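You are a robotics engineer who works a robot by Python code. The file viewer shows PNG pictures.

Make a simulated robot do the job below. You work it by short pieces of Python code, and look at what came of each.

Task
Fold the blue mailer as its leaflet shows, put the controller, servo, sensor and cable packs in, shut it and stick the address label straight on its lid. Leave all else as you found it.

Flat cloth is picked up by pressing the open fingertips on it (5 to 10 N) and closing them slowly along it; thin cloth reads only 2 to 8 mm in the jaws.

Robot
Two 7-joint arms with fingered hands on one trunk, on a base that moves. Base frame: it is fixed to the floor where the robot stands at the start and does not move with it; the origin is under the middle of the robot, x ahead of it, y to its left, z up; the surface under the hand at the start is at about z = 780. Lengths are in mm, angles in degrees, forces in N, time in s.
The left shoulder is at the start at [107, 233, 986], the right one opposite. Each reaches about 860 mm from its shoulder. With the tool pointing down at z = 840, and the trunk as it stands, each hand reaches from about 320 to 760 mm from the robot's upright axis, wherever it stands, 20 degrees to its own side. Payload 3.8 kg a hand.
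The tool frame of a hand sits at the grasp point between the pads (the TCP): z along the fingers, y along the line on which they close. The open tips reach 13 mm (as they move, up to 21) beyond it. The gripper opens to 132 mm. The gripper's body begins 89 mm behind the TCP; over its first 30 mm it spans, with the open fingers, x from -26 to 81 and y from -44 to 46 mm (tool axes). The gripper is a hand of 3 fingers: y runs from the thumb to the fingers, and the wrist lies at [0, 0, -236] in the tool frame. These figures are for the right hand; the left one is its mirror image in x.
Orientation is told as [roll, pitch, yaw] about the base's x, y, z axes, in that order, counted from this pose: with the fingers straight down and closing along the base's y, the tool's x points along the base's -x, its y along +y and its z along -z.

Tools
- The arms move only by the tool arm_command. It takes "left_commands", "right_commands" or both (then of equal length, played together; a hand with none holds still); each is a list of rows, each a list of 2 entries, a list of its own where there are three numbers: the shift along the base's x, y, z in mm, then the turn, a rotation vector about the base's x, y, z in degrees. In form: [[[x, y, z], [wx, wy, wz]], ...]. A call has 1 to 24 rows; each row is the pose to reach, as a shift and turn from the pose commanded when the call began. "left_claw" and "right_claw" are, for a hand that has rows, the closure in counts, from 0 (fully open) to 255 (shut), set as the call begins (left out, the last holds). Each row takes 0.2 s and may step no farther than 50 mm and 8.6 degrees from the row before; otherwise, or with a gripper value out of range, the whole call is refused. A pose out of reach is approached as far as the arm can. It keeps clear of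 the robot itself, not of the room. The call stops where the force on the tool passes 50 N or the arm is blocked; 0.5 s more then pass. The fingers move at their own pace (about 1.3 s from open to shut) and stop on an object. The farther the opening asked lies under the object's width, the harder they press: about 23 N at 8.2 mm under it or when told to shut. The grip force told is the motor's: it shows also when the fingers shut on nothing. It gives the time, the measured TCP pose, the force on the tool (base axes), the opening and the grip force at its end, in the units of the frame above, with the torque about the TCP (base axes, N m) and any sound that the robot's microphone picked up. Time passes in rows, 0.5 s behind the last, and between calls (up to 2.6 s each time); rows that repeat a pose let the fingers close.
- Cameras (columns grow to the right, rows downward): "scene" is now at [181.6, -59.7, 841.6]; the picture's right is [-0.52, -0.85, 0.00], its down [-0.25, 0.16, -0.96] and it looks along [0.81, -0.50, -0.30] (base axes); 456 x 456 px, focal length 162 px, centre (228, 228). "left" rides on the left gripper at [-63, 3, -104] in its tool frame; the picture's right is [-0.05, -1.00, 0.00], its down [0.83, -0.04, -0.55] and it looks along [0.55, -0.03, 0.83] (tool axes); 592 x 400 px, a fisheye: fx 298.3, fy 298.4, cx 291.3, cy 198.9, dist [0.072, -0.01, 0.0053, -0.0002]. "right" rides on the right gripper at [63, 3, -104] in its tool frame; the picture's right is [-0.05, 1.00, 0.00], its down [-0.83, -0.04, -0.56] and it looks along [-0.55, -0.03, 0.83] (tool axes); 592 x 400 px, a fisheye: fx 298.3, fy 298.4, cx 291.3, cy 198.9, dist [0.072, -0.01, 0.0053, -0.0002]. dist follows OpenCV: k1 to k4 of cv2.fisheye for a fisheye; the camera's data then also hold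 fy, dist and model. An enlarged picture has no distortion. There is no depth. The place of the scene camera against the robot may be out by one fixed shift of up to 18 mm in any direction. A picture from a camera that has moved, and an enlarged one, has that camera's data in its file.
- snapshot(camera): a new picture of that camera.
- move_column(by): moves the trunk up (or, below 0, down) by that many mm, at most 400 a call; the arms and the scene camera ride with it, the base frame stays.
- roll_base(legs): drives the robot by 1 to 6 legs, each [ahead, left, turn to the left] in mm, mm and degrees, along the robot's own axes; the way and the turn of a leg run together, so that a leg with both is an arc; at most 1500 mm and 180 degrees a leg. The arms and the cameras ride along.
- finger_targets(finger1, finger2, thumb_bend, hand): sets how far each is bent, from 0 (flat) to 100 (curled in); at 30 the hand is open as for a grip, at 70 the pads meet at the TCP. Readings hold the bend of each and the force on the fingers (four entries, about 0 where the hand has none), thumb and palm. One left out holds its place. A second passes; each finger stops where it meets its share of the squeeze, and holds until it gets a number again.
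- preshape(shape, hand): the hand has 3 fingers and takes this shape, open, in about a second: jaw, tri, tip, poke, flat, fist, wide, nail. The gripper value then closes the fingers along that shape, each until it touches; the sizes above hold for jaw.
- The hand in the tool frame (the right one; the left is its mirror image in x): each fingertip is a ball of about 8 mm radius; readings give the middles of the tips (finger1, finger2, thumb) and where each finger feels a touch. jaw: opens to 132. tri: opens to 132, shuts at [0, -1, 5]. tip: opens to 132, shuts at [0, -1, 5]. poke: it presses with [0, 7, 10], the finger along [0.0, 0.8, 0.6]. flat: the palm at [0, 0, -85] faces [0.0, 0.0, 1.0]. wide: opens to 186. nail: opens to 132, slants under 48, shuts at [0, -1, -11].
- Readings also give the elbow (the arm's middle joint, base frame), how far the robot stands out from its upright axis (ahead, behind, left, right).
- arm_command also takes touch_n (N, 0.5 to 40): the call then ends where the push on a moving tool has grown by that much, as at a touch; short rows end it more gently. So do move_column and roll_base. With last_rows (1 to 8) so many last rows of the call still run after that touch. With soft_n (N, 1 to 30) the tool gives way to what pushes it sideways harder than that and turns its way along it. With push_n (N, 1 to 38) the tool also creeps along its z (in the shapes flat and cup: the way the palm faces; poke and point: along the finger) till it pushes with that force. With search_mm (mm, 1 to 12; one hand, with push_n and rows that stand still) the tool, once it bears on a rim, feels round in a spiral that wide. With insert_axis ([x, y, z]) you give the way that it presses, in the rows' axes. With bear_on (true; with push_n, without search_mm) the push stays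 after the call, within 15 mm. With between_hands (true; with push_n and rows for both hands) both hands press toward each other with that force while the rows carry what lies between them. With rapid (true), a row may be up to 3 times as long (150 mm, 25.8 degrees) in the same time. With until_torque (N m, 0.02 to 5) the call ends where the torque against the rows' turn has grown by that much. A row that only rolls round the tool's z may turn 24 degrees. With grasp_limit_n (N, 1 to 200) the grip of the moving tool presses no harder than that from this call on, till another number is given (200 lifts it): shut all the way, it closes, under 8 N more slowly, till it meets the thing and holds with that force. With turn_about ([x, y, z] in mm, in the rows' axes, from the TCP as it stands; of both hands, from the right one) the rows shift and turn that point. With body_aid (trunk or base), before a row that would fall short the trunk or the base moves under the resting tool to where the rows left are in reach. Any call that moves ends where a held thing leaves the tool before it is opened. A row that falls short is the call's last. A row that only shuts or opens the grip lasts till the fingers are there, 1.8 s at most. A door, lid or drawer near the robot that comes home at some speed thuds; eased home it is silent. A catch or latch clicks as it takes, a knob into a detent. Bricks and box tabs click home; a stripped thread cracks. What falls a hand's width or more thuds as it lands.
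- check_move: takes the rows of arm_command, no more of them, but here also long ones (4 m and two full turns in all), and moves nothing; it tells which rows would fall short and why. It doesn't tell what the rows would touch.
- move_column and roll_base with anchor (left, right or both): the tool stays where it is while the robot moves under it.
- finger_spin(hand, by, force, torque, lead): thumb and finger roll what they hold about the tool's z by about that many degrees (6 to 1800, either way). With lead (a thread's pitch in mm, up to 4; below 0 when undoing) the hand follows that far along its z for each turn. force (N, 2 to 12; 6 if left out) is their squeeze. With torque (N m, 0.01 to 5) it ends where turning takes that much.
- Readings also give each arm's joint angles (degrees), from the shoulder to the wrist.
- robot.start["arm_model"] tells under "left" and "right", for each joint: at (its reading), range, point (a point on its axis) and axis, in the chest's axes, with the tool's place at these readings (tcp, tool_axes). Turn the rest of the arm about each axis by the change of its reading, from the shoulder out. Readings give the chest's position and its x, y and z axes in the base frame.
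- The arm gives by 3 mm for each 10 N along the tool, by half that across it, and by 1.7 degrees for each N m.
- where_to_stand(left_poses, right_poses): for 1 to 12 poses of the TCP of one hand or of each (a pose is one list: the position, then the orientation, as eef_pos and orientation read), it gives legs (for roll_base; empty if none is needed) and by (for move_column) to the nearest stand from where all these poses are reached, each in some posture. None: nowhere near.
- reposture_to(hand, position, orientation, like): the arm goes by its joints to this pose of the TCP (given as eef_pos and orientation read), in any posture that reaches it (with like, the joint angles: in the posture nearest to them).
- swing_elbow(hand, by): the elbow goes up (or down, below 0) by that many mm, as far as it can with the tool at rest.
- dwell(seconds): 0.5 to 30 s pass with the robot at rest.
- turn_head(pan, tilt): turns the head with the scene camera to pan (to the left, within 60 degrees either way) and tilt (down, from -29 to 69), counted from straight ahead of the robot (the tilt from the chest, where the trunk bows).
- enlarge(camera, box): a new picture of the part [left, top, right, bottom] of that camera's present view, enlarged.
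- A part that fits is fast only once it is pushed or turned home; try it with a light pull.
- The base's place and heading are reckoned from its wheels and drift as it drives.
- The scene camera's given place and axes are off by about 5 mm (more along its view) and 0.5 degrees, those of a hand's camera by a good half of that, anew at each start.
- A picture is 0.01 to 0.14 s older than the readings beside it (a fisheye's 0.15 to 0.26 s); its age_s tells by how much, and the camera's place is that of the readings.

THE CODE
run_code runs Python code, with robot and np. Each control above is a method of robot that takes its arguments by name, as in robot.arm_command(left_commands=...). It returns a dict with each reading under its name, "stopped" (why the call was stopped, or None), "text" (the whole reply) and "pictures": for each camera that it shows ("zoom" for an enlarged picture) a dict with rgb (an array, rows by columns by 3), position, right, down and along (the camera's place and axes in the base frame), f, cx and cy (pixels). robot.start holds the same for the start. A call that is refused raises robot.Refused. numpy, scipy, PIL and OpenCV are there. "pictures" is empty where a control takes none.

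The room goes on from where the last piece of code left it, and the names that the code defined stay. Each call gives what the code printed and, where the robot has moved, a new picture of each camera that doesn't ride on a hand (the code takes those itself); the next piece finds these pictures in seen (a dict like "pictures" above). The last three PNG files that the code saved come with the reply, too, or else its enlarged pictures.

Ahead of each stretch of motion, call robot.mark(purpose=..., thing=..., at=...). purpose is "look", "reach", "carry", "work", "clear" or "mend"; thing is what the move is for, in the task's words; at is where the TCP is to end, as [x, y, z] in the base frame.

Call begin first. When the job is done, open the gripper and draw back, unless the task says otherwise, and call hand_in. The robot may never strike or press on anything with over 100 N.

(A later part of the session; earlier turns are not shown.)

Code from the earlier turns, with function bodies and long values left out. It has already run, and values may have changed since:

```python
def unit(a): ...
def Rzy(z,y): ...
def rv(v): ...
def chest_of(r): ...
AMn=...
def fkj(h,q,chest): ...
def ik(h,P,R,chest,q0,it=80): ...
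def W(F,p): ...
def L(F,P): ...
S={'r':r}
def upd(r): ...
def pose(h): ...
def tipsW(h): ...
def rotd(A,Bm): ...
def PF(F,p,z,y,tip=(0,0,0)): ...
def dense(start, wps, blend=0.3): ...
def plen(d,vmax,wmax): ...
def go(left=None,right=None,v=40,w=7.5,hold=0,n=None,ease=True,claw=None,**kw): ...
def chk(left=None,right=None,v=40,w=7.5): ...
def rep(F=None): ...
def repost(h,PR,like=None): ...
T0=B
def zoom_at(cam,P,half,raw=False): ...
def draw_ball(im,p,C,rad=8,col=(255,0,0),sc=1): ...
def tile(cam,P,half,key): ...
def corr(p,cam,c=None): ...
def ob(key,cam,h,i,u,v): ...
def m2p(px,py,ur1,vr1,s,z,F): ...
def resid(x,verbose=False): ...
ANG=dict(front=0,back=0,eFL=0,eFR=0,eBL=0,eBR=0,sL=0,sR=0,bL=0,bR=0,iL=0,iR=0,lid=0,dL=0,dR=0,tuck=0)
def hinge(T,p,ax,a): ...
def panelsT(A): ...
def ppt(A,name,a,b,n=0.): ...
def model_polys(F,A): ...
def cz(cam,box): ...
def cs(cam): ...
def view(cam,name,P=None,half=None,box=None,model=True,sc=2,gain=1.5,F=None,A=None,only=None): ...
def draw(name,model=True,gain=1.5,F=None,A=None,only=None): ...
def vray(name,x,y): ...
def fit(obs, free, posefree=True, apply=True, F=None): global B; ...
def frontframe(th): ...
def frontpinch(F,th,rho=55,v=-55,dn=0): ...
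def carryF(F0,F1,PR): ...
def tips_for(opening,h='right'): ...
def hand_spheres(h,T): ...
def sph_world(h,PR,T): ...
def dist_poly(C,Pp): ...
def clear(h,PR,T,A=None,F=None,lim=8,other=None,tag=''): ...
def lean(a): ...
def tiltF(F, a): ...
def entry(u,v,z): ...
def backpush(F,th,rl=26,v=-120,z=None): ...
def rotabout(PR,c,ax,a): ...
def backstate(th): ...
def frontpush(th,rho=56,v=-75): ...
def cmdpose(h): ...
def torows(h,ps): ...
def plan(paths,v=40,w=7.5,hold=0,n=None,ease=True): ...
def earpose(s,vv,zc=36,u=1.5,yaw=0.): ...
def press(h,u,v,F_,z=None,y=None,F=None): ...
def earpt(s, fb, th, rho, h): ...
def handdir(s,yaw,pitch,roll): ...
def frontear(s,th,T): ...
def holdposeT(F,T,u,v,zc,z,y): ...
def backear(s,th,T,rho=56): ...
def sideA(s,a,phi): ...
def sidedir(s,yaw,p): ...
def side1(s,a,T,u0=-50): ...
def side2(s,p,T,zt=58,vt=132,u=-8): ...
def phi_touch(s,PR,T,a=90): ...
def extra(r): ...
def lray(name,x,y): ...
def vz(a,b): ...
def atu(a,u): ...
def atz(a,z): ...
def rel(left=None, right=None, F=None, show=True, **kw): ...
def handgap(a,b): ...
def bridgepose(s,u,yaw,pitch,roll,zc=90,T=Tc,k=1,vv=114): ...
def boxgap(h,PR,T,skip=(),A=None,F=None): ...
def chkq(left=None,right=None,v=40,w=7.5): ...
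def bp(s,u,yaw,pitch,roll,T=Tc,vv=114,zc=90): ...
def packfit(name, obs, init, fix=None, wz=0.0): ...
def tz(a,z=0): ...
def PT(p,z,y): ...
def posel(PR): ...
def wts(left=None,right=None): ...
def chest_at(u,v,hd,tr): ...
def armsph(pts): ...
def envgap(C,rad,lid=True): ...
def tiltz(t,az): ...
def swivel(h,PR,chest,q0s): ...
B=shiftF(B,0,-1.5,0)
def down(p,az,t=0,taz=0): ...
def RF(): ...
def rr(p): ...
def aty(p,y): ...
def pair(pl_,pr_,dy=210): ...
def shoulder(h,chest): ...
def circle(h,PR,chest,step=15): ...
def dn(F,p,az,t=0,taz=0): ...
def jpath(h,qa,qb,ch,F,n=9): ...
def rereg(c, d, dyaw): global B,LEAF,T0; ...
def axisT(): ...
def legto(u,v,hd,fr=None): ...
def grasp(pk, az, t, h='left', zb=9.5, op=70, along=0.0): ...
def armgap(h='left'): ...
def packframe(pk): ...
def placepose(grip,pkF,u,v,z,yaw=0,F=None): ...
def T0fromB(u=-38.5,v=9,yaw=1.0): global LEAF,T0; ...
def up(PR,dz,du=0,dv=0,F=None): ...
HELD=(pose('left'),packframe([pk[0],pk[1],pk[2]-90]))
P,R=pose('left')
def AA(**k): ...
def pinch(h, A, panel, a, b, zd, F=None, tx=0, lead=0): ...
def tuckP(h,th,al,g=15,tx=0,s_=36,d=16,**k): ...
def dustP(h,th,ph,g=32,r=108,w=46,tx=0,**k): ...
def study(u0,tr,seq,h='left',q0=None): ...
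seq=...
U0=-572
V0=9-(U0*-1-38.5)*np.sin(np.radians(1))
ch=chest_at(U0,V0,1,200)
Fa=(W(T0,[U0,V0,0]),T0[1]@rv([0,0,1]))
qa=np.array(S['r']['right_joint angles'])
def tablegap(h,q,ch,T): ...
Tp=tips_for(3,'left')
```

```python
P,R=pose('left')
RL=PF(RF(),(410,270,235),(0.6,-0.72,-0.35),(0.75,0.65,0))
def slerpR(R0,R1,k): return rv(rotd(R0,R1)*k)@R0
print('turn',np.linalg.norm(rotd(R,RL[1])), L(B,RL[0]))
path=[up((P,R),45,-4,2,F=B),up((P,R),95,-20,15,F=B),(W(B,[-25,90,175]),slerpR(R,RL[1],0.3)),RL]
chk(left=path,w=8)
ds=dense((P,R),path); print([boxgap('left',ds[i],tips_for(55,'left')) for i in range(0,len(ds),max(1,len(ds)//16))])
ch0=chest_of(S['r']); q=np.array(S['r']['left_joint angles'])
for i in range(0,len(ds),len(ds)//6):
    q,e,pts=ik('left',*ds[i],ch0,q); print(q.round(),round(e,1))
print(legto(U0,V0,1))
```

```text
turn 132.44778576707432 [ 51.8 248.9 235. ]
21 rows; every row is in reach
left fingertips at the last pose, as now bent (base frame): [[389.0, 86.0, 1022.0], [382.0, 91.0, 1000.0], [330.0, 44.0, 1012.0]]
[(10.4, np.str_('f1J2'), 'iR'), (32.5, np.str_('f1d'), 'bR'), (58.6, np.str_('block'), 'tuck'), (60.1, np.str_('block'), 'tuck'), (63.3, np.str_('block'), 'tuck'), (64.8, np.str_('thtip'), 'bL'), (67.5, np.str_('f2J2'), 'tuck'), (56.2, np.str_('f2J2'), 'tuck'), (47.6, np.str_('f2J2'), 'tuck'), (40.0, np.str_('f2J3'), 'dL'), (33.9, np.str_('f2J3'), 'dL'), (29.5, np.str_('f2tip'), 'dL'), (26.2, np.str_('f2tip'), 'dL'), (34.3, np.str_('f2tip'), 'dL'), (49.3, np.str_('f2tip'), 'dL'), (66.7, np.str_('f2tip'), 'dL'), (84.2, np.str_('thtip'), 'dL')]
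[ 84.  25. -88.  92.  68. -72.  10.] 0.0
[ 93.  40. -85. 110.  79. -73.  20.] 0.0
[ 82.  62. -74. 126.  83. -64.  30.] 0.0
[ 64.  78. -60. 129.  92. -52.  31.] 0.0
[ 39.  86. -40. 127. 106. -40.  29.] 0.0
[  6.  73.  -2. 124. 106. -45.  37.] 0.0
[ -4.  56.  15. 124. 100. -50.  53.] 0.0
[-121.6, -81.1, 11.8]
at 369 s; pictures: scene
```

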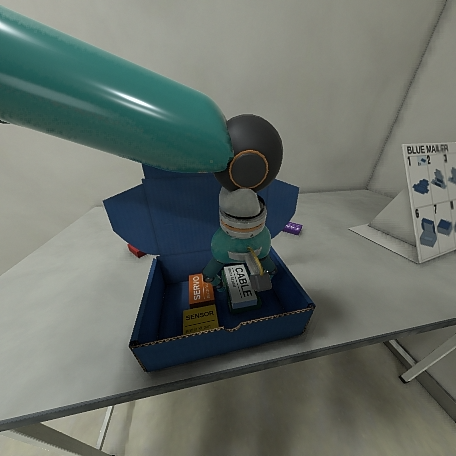

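```python
robot.mark(purpose='clear',thing='cable pack',at=RL[0].round().tolist())
go(left=path,v=44,w=8)
robot.mark(purpose='reach',thing='lid tuck flap',at=tuckP('left',-2,0)[0].round().tolist())
r=upd(robot.roll_base(legs=[legto(U0,V0,1)])); rep(); print(axisT())
p=view('scene','s1',P=[20,0,130],half=75,model=True)
```

```text
t 374.6 stopped: None
 left tcp [ 50.  246.3 233.6] z [0.44, -0.83, -0.34] y [0.88, 0.47, -0.0] F [-0.6 -0.3  0.6] open 54.4 ff [0.1, 0.0, 0.0, 0.1, 0.0, 0.0]
      tips [[86.1, 255.7, 243.6], [81.5, 262.3, 220.8], [19.8, 225.9, 232.5]] q [-9, 93, -6, 124, 165, -17, 1]
 right tcp [-446.  -248.  -240.7] z [-0.02, 0.16, -0.99] y [-1.0, -0.09, 0.01] F [ 0.5 -0.6 -1. ] open 29.8 ff [0.0, 0.0, 0.1, 0.0, 0.0, 0.0]
      tips [[-467.0, -261.6, -247.1], [-470.3, -237.7, -243.7], [-423.0, -244.2, -244.4]] q [-35, 28, -12, 103, -150, 59, -15]
t 376.4 stopped: None
 left tcp [-123.4  267.5  232.4] z [0.6, -0.73, -0.34] y [0.77, 0.63, 0.0] F [-1.4 -0.2  0.4] open 54.4 ff [0.0, 0.1, 0.0, 0.0, 0.0, 0.1]
      tips [[-89.9, 283.8, 242.4], [-95.7, 289.4, 219.7], [-148.9, 241.5, 231.3]] q [-9, 93, -6, 124, 165, -17, 1]
 right tcp [-509.1 -316.5 -241. ] z [-0.06, 0.15, -0.99] y [-0.96, -0.29, 0.01] F [0.1 0.3 0.1] open 29.8 ff [0.0, 0.0, 0.1, 0.0, 0.0, 0.1]
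      tips [[-526.9, -334.0, -247.4], [-535.0, -311.3, -244.0], [-487.3, -308.1, -244.7]] q [-35, 28, -12, 103, -150, 59, -15]
[-571.6    2.2    0.8]
at 376 s; pictures: scene, s1.png
```

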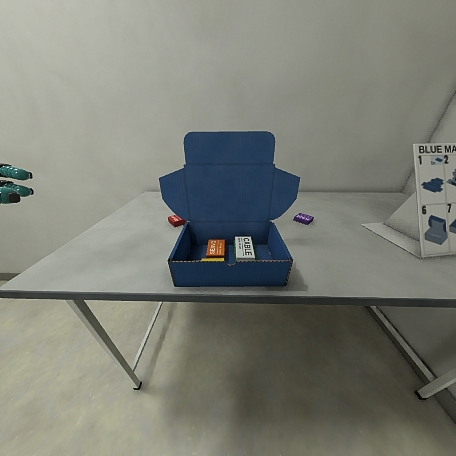

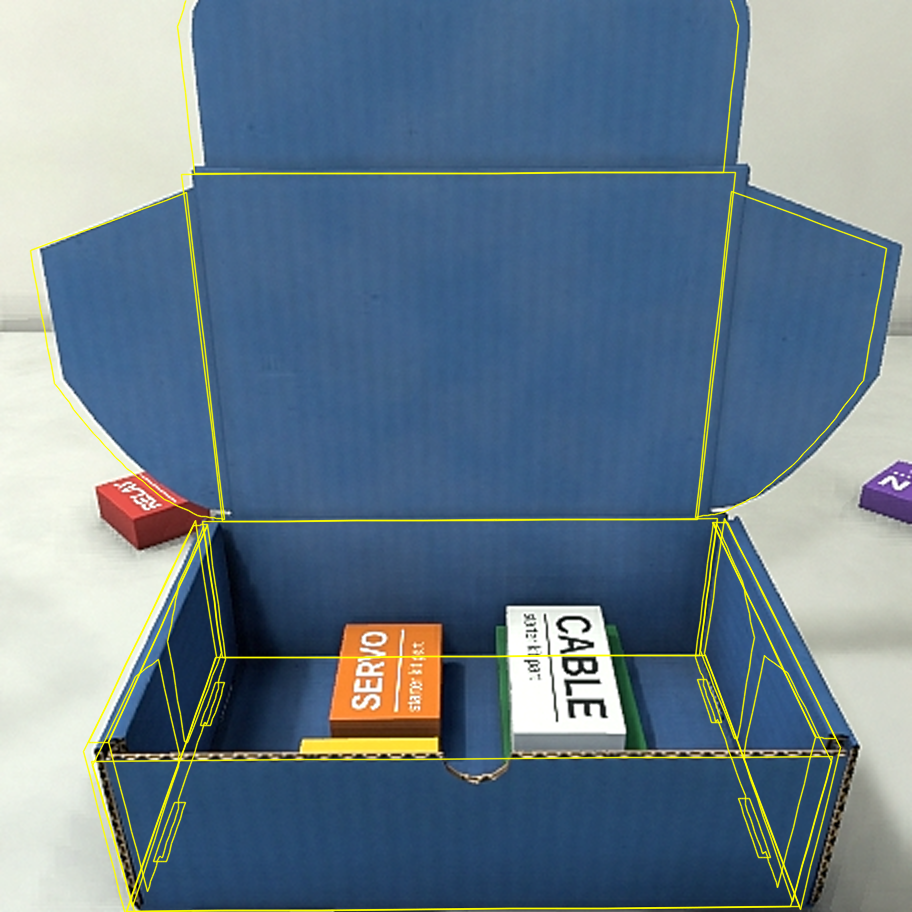

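```python
ch=chest_of(S['r']); Fa=RF(); qa=np.array(S['r']['right_joint angles'])
RR=PF(Fa,(385,-365,215),(0.75,0.58,-0.3),(0.6,-0.78,0)); qb,e,pts=ik('right',RR[0],RR[1],ch,[-5,38,25,120,95,-60,45]); print(qb.round(),e)
print(jpath('right',qa,qb,ch,Fa)); g=[tablegap('right',qa+(qb-qa)*k,ch,tips_for(40)) for k in np.linspace(0,1,13)]; print(g)
assert min(x[0] for x in g)>35
robot.mark(purpose='reach',thing='lid tuck flap',at=tuckP('right',-2,0)[0].round().tolist())
try: r=repost('right',RR,qb)
except robot.Refused as ex: print(ex)
```

```text
[-10.  38.  33. 121.  96. -63.  46.] 2.102667049666599e-13
([[23, -317, -241], [162, -278, -177], [287, -302, -71], [367, -379, 34], [400, -468, 100], [411, -524, 119], [418, -519, 121], [417, -455, 146], [385, -365, 215]], 182, array([ -61., -451.,  163.]), array([ 0.8,  0.6, -0.3]), array([0.2, 0.2, 0.9]))
[(350, (497, 'leaf')), (285, (460, 'leaf')), (197, (375, 'leaf')), (116, (297, 'leaf')), (61, (227, 'leaf')), (56, (178, 'leaf')), (75, (163, 'leaf')), (82, (163, 'leaf')), (82, (161, 'leaf')), (87, (158, 'leaf')), (106, (169, 'leaf')), (148, (189, 'leaf')), (196, (248, 'leaf'))]
t 382.8 stopped: None
 left tcp [-123.3  267.7  232. ] z [0.6, -0.73, -0.34] y [0.77, 0.63, -0.0] F [ 0.1 -0.3  0.1] open 54.4 ff [0.0, 0.1, 0.1, 0.0, 0.0, 0.0]
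      tips [[-89.7, 284.1, 242.0], [-95.6, 289.6, 219.2], [-148.8, 241.8, 230.9]] q [-9, 93, -6, 124, 164, -17, 1]
 right tcp [-149.4 -362.2  222.2] z [0.76, 0.58, -0.29] y [0.61, -0.79, 0.01] F [ 0.  -0.3 -0.1] open 29.7 ff [0.0, 0.0, 0.0, 0.0, 0.1, 0.0]
      tips [[-129.6, -374.8, 232.9], [-134.1, -379.7, 209.5], [-161.0, -341.7, 219.9]] q [-21, 56, 26, 121, 110, -41, 40]
at 383 s; pictures: scene
```

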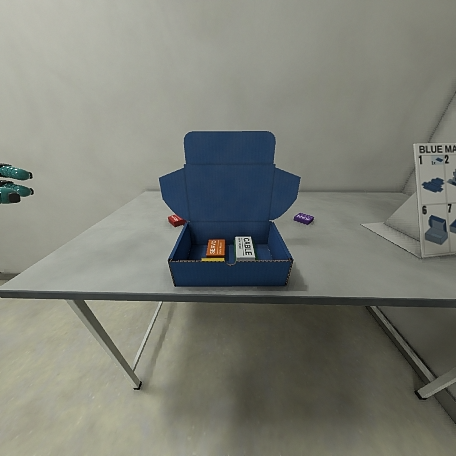

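```python
p=view('scene','s1',P=[20,0,140],half=88,model=False)
p=view('left','l0',model=True,gain=1.2)
p=view('right','r0',model=True,gain=1.2)
```

```text
at 383 s; pictures: s1.png, l0.png, r0.png
```

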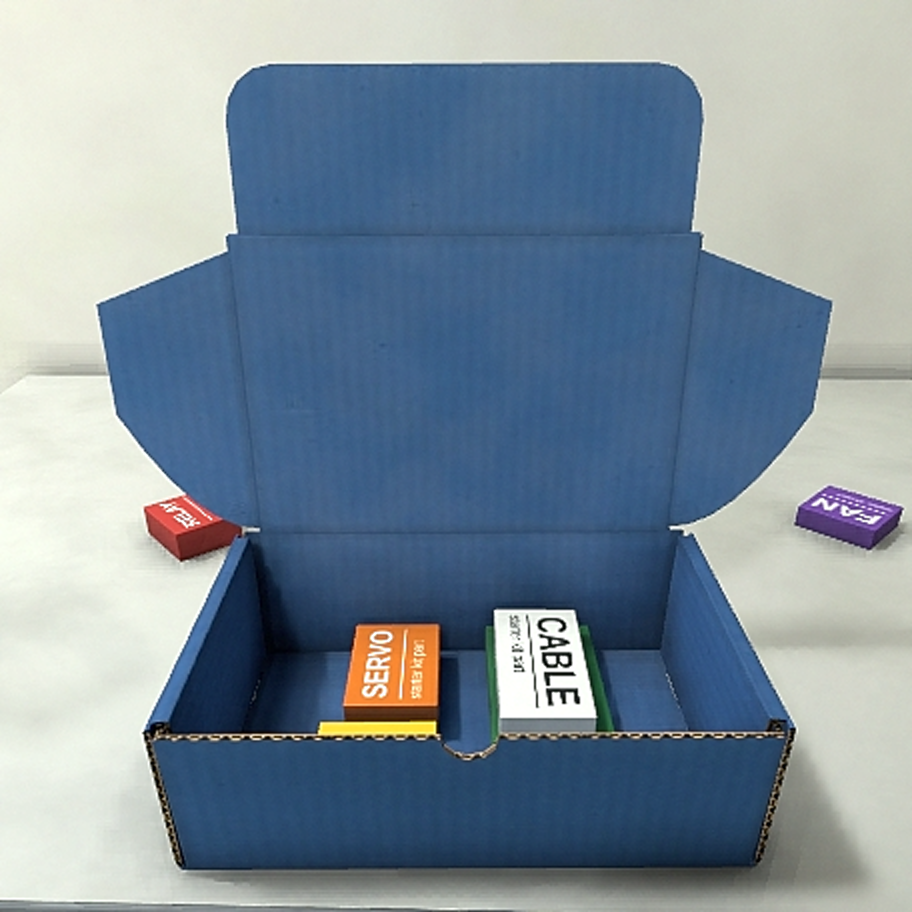

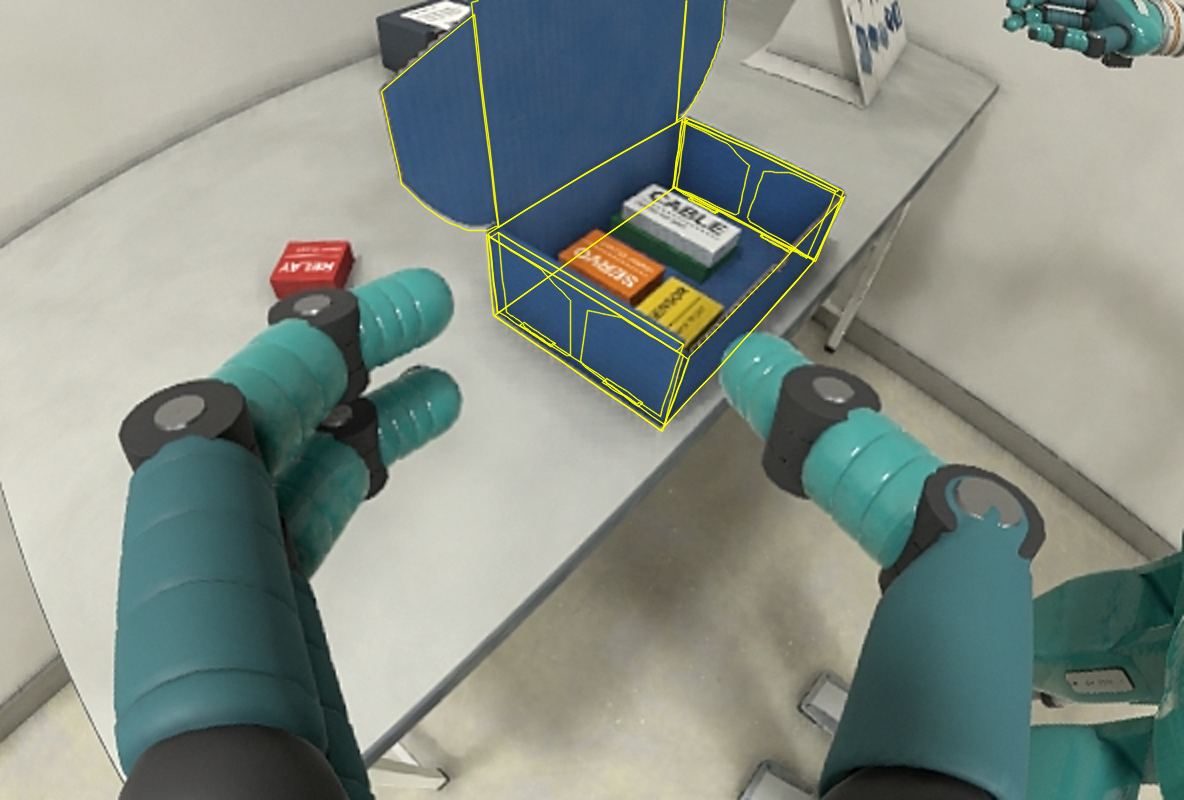

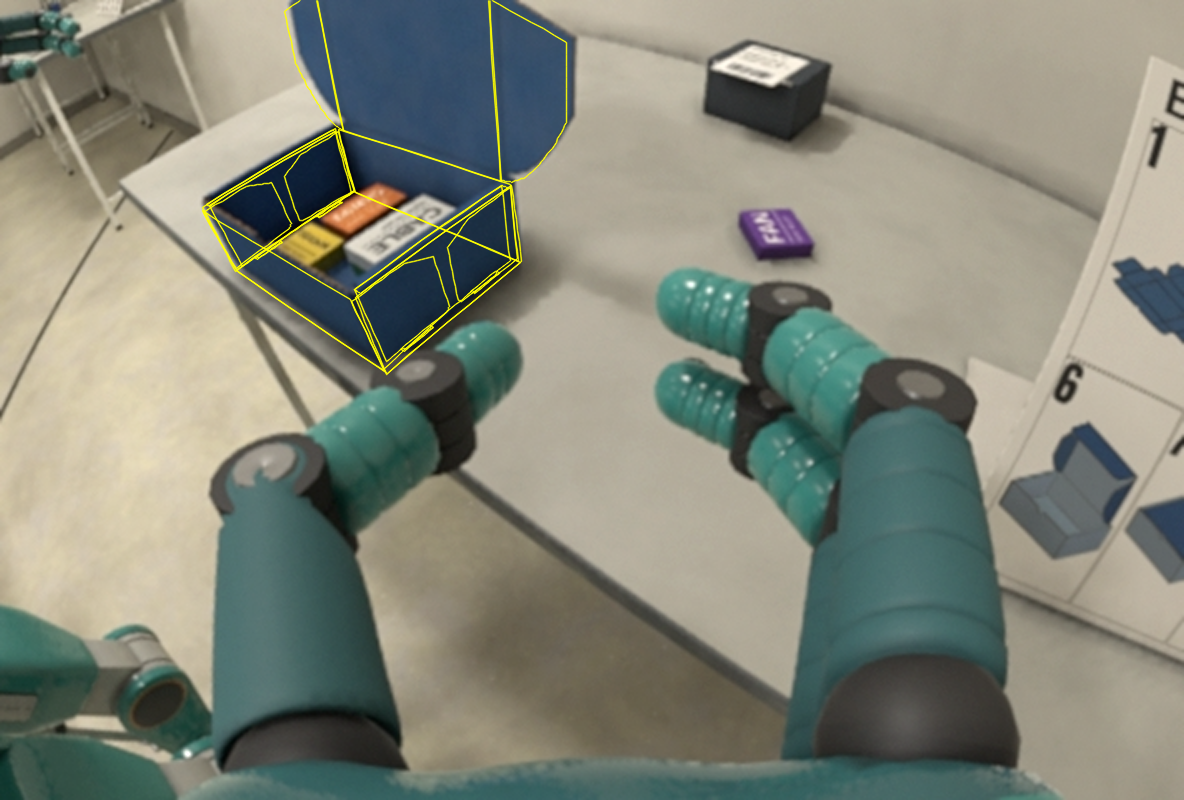

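```python
obs=[('s1',227,235,'lid',301,109),('s1',702,233,'lid',301,-109),('s1',97,304,'dL',272,174),('s1',831,301,'dR',272,-174),('s1',117,414,'dL',217,174),('s1',812,412,'dR',217,-174),
('s1',155,737,'front',-151.5,118),('s1',785,735,'front',-151.5,-118),('s1',187,868,'front',-77,118),('s1',754,866,'front',-77,-118),('s1',268,64,'tuck',370,85),('s1',660,62,'tuck',370,-85),
('r0',576,36,'dR',272,-174),('l0',379,87,'dL',272,174),('l0',401,183,'dL',217,174)]
fit(obs,['lid','back','front'])
T0fromB(); print(axisT())
draw('s1')
def back(PR,d): return (PR[0]-PR[1][:,2]*d,PR[1])
th0=ANG['lid']
GL=tuckP('left',th0,0,g=12); GR=tuckP('right',th0,0,g=12)
chk(left=[back(GL,75),GL],right=[back(GR,75),GR],w=8)
```

```text
shift [ 0.5 -4.6  0. ] {'lid': np.float64(-0.9), 'back': np.float64(86.2), 'front': np.float64(87.9)} res [2.1 2.7 1.6 2.4 2.1 3.2 0.4 0.5 0.6 2.6 1.5 2.  3.6 2.5 3.1]
box in table frame [-37.9   4.4] 1.0
[-572.5    6.8    0.8]
11 rows; left hand would fall short: row 8, 9 (row 8: the arm is stretched; short by 4.0 mm and 1.0 degrees; another posture of the arm reaches the last pose; with body_aid the robot looks for a place from which the rows are in reach)
right hand would fall short: row 9, 10, 11 (row 9: the arm is stretched; short by 22.0 mm and 3.0 degrees; the last pose is in reach with the trunk moved by -100.0 mm; with body_aid the robot looks for a place from which the rows are in reach)
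left fingertips at the last pose, as now bent (base frame): [[471.0, -77.0, 1057.0], [467.0, -73.0, 1034.0], [399.0, -88.0, 1052.0]]
right fingertips at the last pose, as now bent (base frame): [[491.0, -249.0, 1051.0], [491.0, -254.0, 1027.0], [447.0, -262.0, 1043.0]]
at 383 s; pictures: scene, s1.png
```

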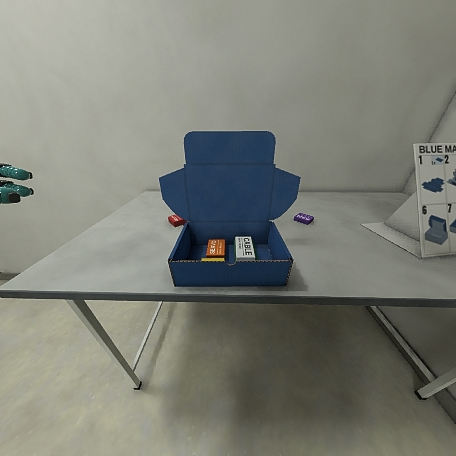

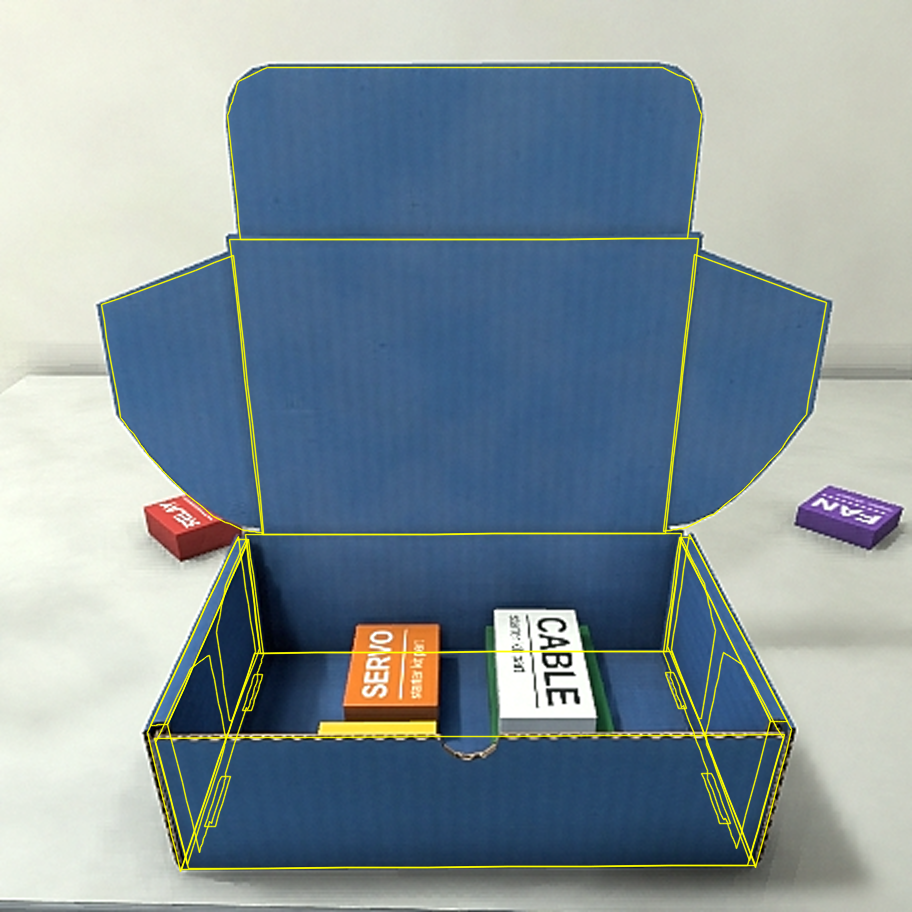

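```python
ANG['back']=87.0; ANG['lid']=-1.3; th0=ANG['lid']
for tx in (-12,12):
    g=tuckP('left',th0,0,g=12,tx=tx); g2=tuckP('right',th0,0,g=12,tx=tx); print(tx,L(B,g[0]),B[1].T@g[1][:,2],B[1].T@g2[1][:,2])
def both(f,*a,**k): return {h:f(h,*a,**k) for h in ('left','right')}
def seqs(*steps): return dict(left=[s['left'] for s in steps],right=[s['right'] for s in steps])
def bk(d,n): return {h:back(d[h],n) for h in d}
sg=1 if (B[1].T@tuckP('left',th0,0,g=12,tx=12)[1][:,2])[0]>0.1 else -1; print('sg',sg)
G0=both(tuckP,th0,0,g=12,tx=sg*14)
chk(**seqs(bk(G0,55),G0,both(tuckP,10,30,g=12,tx=sg*14),both(tuckP,8,65,g=12,tx=sg*14),both(tuckP,4,105,g=12,tx=sg*14)),w=8)
```

```text
-12 [ 94.3  92.9 262. ] [ 0.2 -1.  -0.2] [-0.2  1.  -0.2]
12 [ 96.4  92.7 261.8] [-0.2 -1.  -0.2] [ 0.2  1.  -0.2]
sg -1
25 rows; right hand would fall short: row 8, 9, 10, 11, 12, 13 (row 8: the arm is stretched; short by 18.0 mm and 4.0 degrees; another posture of the arm reaches the last pose; with body_aid the robot looks for a place from which the rows are in reach)
left fingertips at the last pose, as now bent (base frame): [[358.0, -91.0, 1033.0], [379.0, -82.0, 1039.0], [393.0, -98.0, 970.0]]
right fingertips at the last pose, as now bent (base frame): [[398.0, -262.0, 1013.0], [421.0, -262.0, 1021.0], [422.0, -272.0, 974.0]]
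at 383 s; pictures: scene
```

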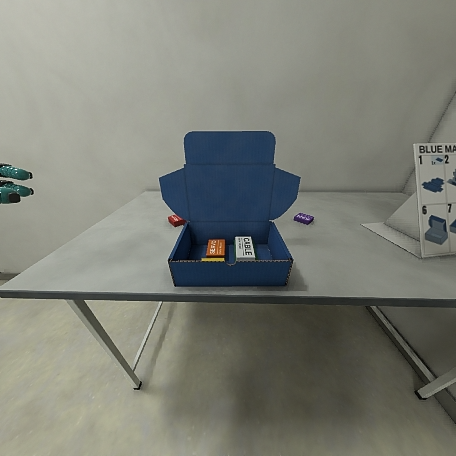

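```python
def pinch(h,A,panel,a,b,zd,F=None,tx=0,lead=0):
    F=F or B; Rp,t=panelsT(A)[panel]; z=Rp@unit(np.array([zd[0],zd[1],0.])); y=-Rp[:,2]
    R=F[1]@Rzy(z,y); s=1 if h=='left' else -1
    R=rv(-R[:,0]*tx)@R     # tx>0: wrist toward the inner (thumb) side
    if lead: R=rv(R[:,2]*lead*s)@R
    return (W(F,ppt(A,panel,a,b))-R@np.array([0,-0.5,5.]),R)
for h in ('left','right'): print((B[1].T@tuckP(h,th0,0,g=12,tx=12)[1][:,2]).round(2).tolist(),(B[1].T@tuckP(h,th0,0,g=12,lead=20)[1][:,0]).round(2).tolist())
for tx in (6,10,14):
    G0=both(tuckP,th0,0,g=12,tx=tx); print(tx)
    print(chkq(**seqs(bk(G0,50),G0,both(tuckP,10,30,g=12,tx=tx),both(tuckP,8,65,g=12,tx=tx),both(tuckP,4,105,g=12,tx=tx)),w=8))
for tx in (6,10,14):
    D0=both(dustP,2,0,tx=tx); print('dust',tx)
    chk(**seqs(bk(D0,50),D0,both(dustP,2,30,tx=tx),both(dustP,2,60,tx=tx/2),both(dustP,2,92,tx=0)),w=8)
```

```text
[0.19, -0.96, -0.22] [0.27, 0.2, -0.94]
[0.19, 0.96, -0.22] [-0.27, 0.2, 0.94]
6
25 rows; every row is in reach
10
25 rows; every row is in reach
14
25 rows; every row is in reach
dust 6
22 rows; every row is in reach
left fingertips at the last pose, as now bent (base frame): [[372.0, -38.0, 979.0], [353.0, -44.0, 967.0], [378.0, -110.0, 974.0]]
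right fingertips at the last pose, as now bent (base frame): [[426.0, -306.0, 971.0], [406.0, -311.0, 959.0], [408.0, -264.0, 966.0]]
dust 10
21 rows; every row is in reach
left fingertips at the last pose, as now bent (base frame): [[372.0, -38.0, 979.0], [353.0, -44.0, 967.0], [378.0, -110.0, 974.0]]
right fingertips at the last pose, as now bent (base frame): [[426.0, -306.0, 971.0], [406.0, -311.0, 959.0], [408.0, -264.0, 966.0]]
dust 14
21 rows; every row is in reach
left fingertips at the last pose, as now bent (base frame): [[372.0, -38.0, 979.0], [353.0, -44.0, 967.0], [378.0, -110.0, 974.0]]
right fingertips at the last pose, as now bent (base frame): [[426.0, -306.0, 971.0], [406.0, -311.0, 959.0], [408.0, -264.0, 966.0]]
at 383 s; pictures: scene
```

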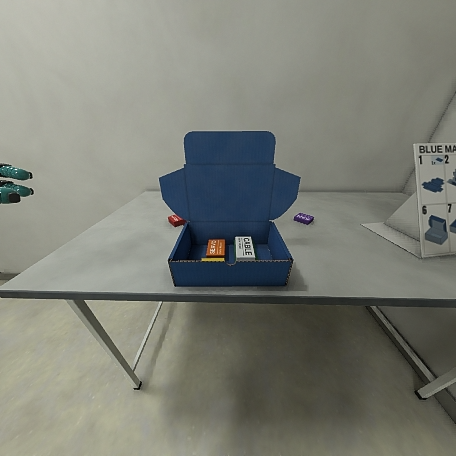

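```python
TX=7
G0=both(tuckP,th0,0,g=12,tx=TX)
pre=bk(G0,55); pre={h:(pre[h][0]+B[1]@np.array([-12,0,0]),pre[h][1]) for h in pre}
for h in ('left','right'):
    ds=dense(pose(h),[pre[h],bk(G0,30)[h]]); print(h,[boxgap(h,ds[i],tips_for(50,h))[0] for i in range(0,len(ds),len(ds)//14)])
go(**seqs(pre,bk(G0,30)),v=42,w=8,claw={'left':160,'right':185})
p=view('left','l0',model=True,gain=1.2)
p=view('right','r0',model=True,gain=1.2)
```

```text
left [99, 99, 99, 99, 99, 99, 99, 83.6, 68.8, 57.0, 48.6, 43.7, 37.1, 28.7, 23.6]
right [99, 99, 99, 99, 99, 99, 99, 99, 96.9, 76.3, 59.5, 49.2, 44.5, 33.7, 23.8]
t 385.3 stopped: None
 left tcp [ 90.8 122.3 280.7] z [0.11, -0.97, -0.22] y [0.99, 0.12, -0.04] F [-0.4 -0.9  0.2] open 49.1 ff [0.0, 0.1, 0.1, 0.0, 0.1, 0.0]
      tips [[125.0, 118.8, 289.8], [123.1, 123.4, 267.2], [58.9, 114.8, 281.1]] q [68, 41, -38, 46, 138, -74, 9]
 right tcp [  89.9 -123.3  276.9] z [0.11, 0.97, -0.21] y [0.99, -0.12, -0.03] F [-0.2  0.   0.2] open 51.2 ff [0.0, 0.1, 0.0, 0.1, 0.0, 0.1]
      tips [[123.9, -120.5, 286.0], [123.0, -125.2, 262.5], [56.3, -114.7, 277.0]] q [64, 35, -18, 43, 118, -82, 12]
at 385 s; pictures: scene, l0.png, r0.png
```

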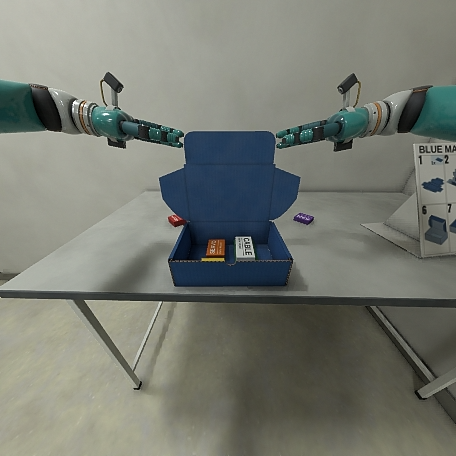

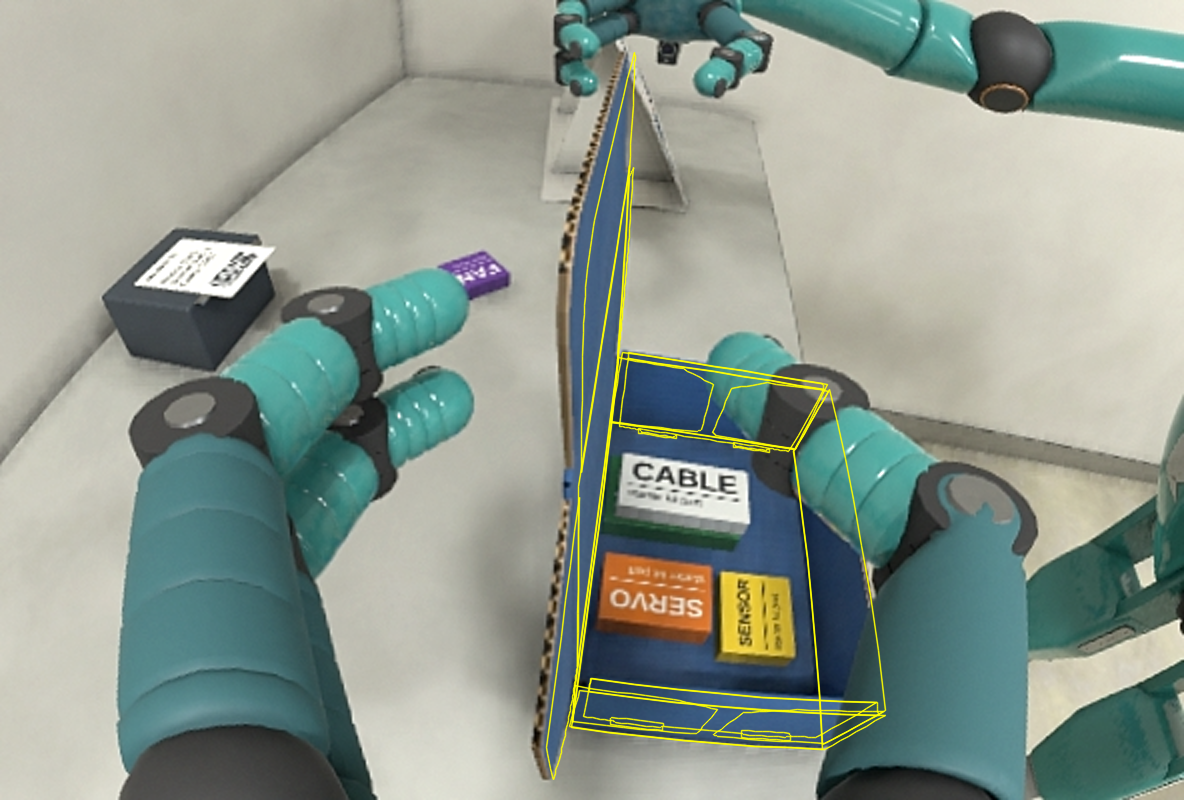

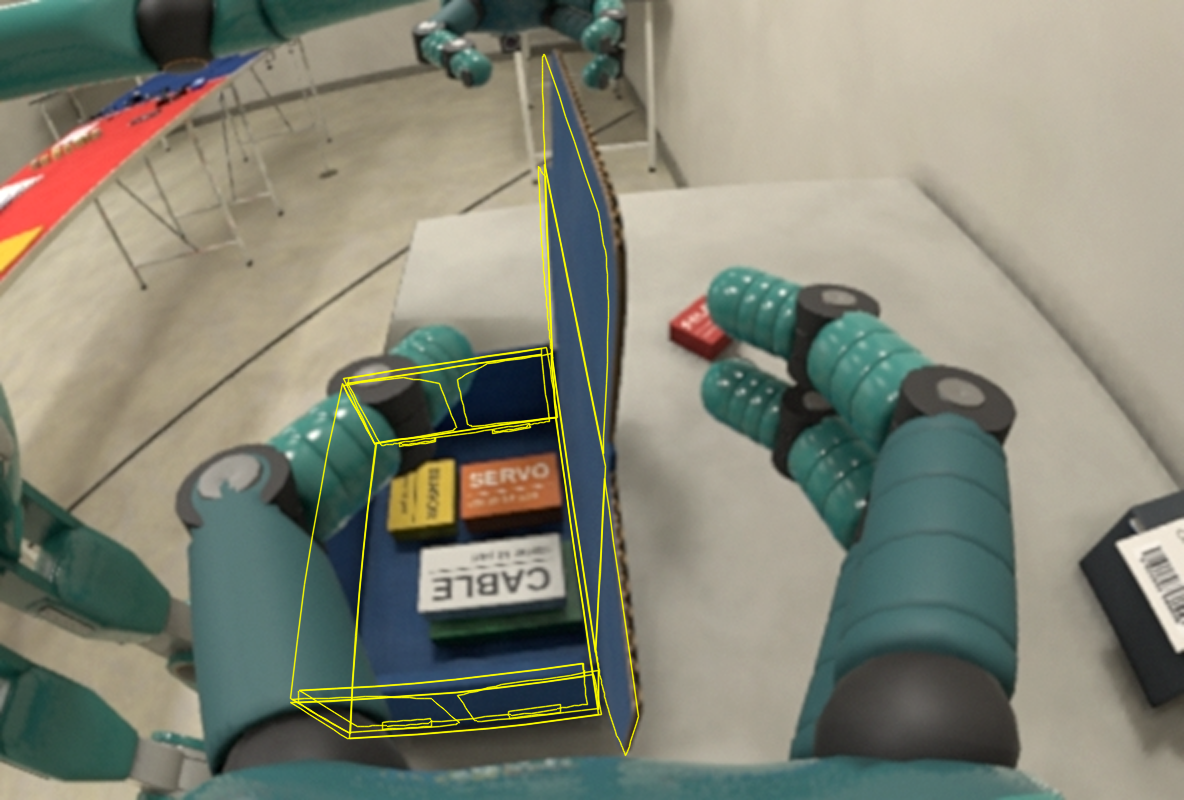

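```python
print(S['r']['text'])
for h in ('left','right'): print(L(B,bk(G0,30)[h][0]),L(B,pose(h)[0]),rotd(bk(G0,30)[h][1],pose(h)[1]))
obs=[('s1',227,235,'lid',301,109),('s1',702,233,'lid',301,-109),('s1',97,304,'dL',272,174),('s1',831,301,'dR',272,-174),
('s1',155,737,'front',-151.5,118),('s1',785,735,'front',-151.5,-118),('s1',187,868,'front',-77,118),('s1',754,866,'front',-77,-118),
('l0',565,262,'tuck',352,104),('l0',567,490,'lid',301,109),('l0',539,743,'dL',272,174),('l0',547,779,'dL',217,174),('r0',622,265,'tuck',352,-104),('r0',641,713,'dR',272,-174),('r0',630,754,'dR',217,-174)]
fit(obs,['lid','back','tuck'],apply=False)
p=view('scene','s2',P=[90,0,220],half=75,model=True)
```

```text
t: 385.3
left_eef_pos: [420.5, -49.8, 1060.7]
left_orientation: [-9.5, -77.3, -62.8]
left_wrist_force: [-0.2, -1.0, 0.2]
left_moment: [-0.03, -0.01, 0.0]
left_opening: 49.1
left_finger_force: 0.1
left_shape: jaw
left_bend: [55.0, 55.0, 55.0]
left_finger forces: [0.0, 0.1, 0.1, 0.0, 0.1, 0.0]
left_fingertips: [[-11.7, 33.2, 5.0], [11.4, 32.6, 5.3], [0.0, -32.6, 3.8]]
left_joint angles: [67.7, 41.2, -38.4, 45.9, 137.5, -74.2, 9.4]
left_elbow: [54.6, 141.7, 1110.9]
right_eef_pos: [467.5, -290.9, 1056.9]
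right_orientation: [-8.5, 77.8, -93.8]
right_wrist_force: [-0.2, 0.0, 0.2]
right_moment: [-0.02, 0.02, -0.02]
right_opening: 51.2
right_finger_force: 0.0
right_shape: wide
right_bend: [55.0, 55.0, 54.0]
right_finger forces: [0.0, 0.1, 0.0, 0.1, 0.0, 0.1]
right_fingertips: [[11.3, 33.2, 4.5], [-12.6, 33.6, 4.8], [0.0, -34.3, 4.7]]
right_joint angles: [64.4, 34.6, -17.7, 43.4, 118.3, -82.5, 12.4]
right_elbow: [193.8, -577.2, 1083.0]
left joints allow a turn about the tool's z of: [190.0, -170.0]
right joints allow a turn about the tool's z of: [170.0, -180.0]
trunk travel left (down, up): [-484.0, -3.0]
robot x, y, heading: [-169.9, -284.9, 11.1]
stands out: [687.0, 280.0, 449.0, 430.0]
chest position: [-190.1, -287.4, 1185.4]
chest axes: [[0.9763, 0.188, -0.1076], [-0.1891, 0.982, -0.0001], [0.1056, 0.0204, 0.9942]]
head pan, tilt: [0.1, 29.9]
[ 91.6 122.  268.4] [ 90.8 122.3 280.7] [ 0.3 -0.7 -0.2]
[  91.6 -122.   268.4] [  89.9 -123.3  276.9] [ 0.4 -1.   0.1]
shift [ 0.4 -0.2 -0.1] {'lid': np.float64(-0.6), 'back': np.float64(86.2), 'tuck': np.float64(-2.3)} res [ 2.2  2.5  2.   1.9  0.1  0.6  0.8  2.6 15.   2.1  0.4  0.5 12.3  1.2  0.6]
at 385 s; pictures: s2.png
```

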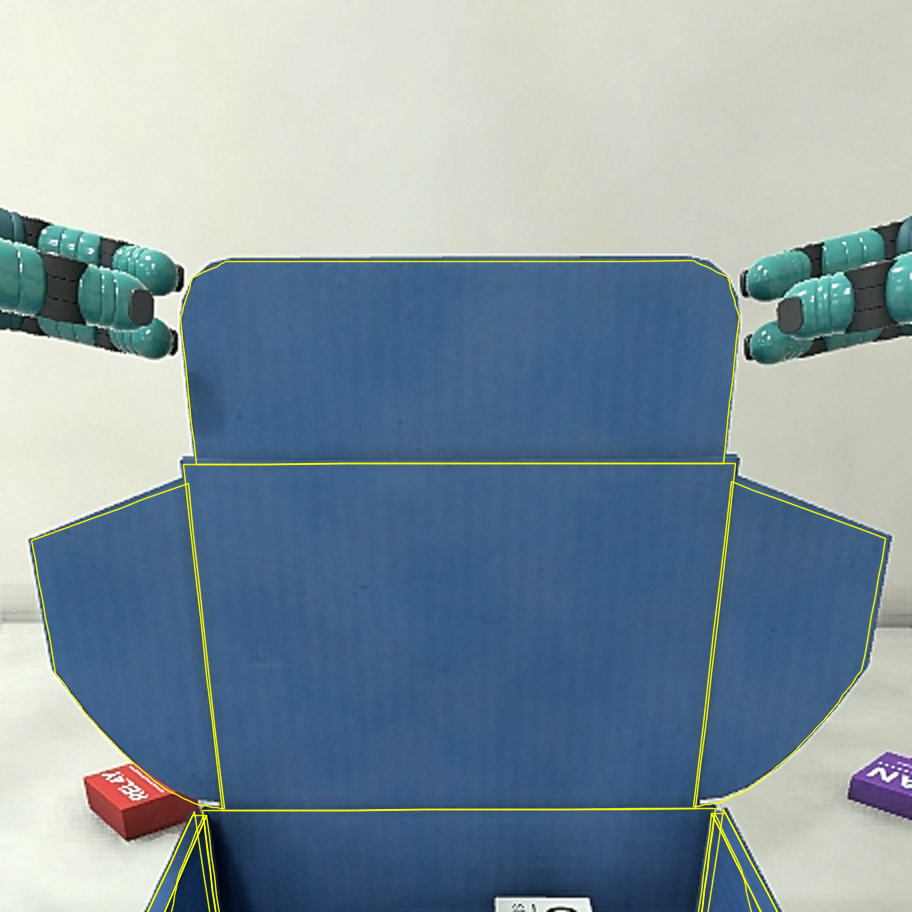

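```python
z0=[[[0,0,0],[0,0,0]]]
r=robot.check_move(left_commands=z0,right_commands=z0); print(r['text'])
print(tipsW('left').round(1).tolist(),tipsW('right').round(1).tolist())
r=robot.snapshot('scene'); print({k:r[k] for k in r if 'eef' in k or k=='t'})
ch=chest_of(S['r'])
for h in ('left','right'): print(L(B,fkj(h,np.array(S['r'][h+'_joint angles']),ch)[0]))
```

```text
every row is in reach
left fingertips at the last pose, as now bent (base frame): [[456.0, -46.0, 1065.0], [453.0, -42.0, 1042.0], [391.0, -64.0, 1057.0]]
right fingertips at the last pose, as now bent (base frame): [[502.0, -281.0, 1057.0], [501.0, -286.0, 1034.0], [435.0, -289.0, 1049.0]]
[[454.7, -46.5, 1069.8], [451.9, -42.5, 1047.2], [390.6, -63.4, 1061.1]] [[500.4, -281.5, 1066.0], [500.4, -286.2, 1042.5], [432.9, -289.0, 1057.0]]
Traceback (most recent call last):
  File "code209", line 4, in <module>
    r=robot.snapshot('scene'); print({k:r[k] for k in r if 'eef' in k or k=='t'})
TypeError: Robot.__getattr__.<locals>.call() takes 0 positional arguments but 1 was given
at 385 s; pictures: scene
```

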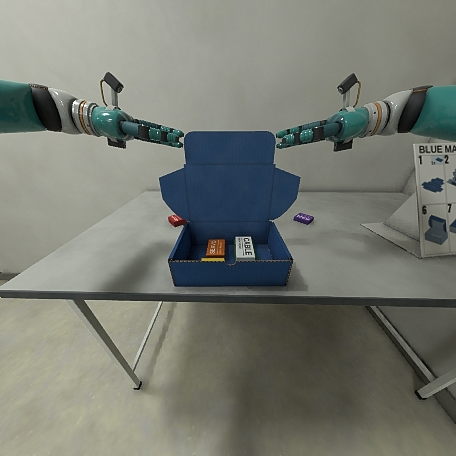

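```python
import re, json
def cmdoff():
    t=robot.check_move(left_commands=z0,right_commands=z0)['text']; o={}
    for h in ('left','right'):
        m=re.search(h+r' fingertips at the last pose[^:]*: (\[\[.*?\]\])',t); o[h]=(np.array(json.loads(m.group(1)))-tipsW(h)).mean(0)
    return o
OFF={'left':np.zeros(3),'right':np.zeros(3)}
_cmdpose_old=cmdpose
USE={'true':False}
def cmdpose(h):
    if USE['true']:
        key=S['r']['t']
        if USE.get('t')!=key: USE['t']=key; USE['o']=cmdoff()
        P,R=pose(h); return P+USE['o'][h],R
    return _cmdpose_old(h)
USE['true']=True
ANG.update(back=86.4,lid=-0.9,tuck=-2.0); th0=ANG['lid']
G0=both(tuckP,th0,-2,g=12,tx=TX,s_=37)
go(**seqs(G0),v=14,hold=1)
for h in ('left','right'): print(L(B,G0[h][0]),L(B,pose(h)[0]),rotd(G0[h][1],pose(h)[1]))
print(cmdoff())
p=view('left','l0',model=True,gain=1.2,only=['tuck','lid'])
p=view('right','r0',model=True,gain=1.2,only=['tuck','lid'])
```

```text
t 386.3 stopped: None
 left tcp [ 97.8  91.4 268.3] z [0.1, -0.97, -0.22] y [0.99, 0.12, -0.08] F [ 0.8 -0.6 -0.6] open 49.1 ff [0.0, 0.0, 0.1, 0.0, 0.0, 0.0]
      tips [[132.5, 88.3, 275.8], [129.4, 92.7, 253.3], [66.0, 83.7, 270.2]] q [69, 37, -39, 44, 136, -72, 11]
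 right tcp [ 97.2 -95.2 272.4] z [0.1, 0.97, -0.22] y [0.99, -0.12, -0.09] F [0.1 0.9 0.3] open 51.2 ff [0.0, 0.1, 0.0, 0.0, 0.0, 0.1]
      tips [[131.7, -92.5, 279.4], [129.5, -97.3, 256.1], [63.7, -86.5, 274.4]] q [67, 31, -19, 40, 117, -82, 15]
[ 97.6  92.9 262.7] [ 97.8  91.4 268.3] [-0.1 -0.2  0.3]
[ 97.6 -92.9 262.7] [ 97.2 -95.2 272.4] [-0.3  0.1 -0. ]
{'left': array([-0.9,  1.6, -5.8]), 'right': array([ 0.2,  2.7, -9.6])}
at 386 s; pictures: scene, l0.png, r0.png
```

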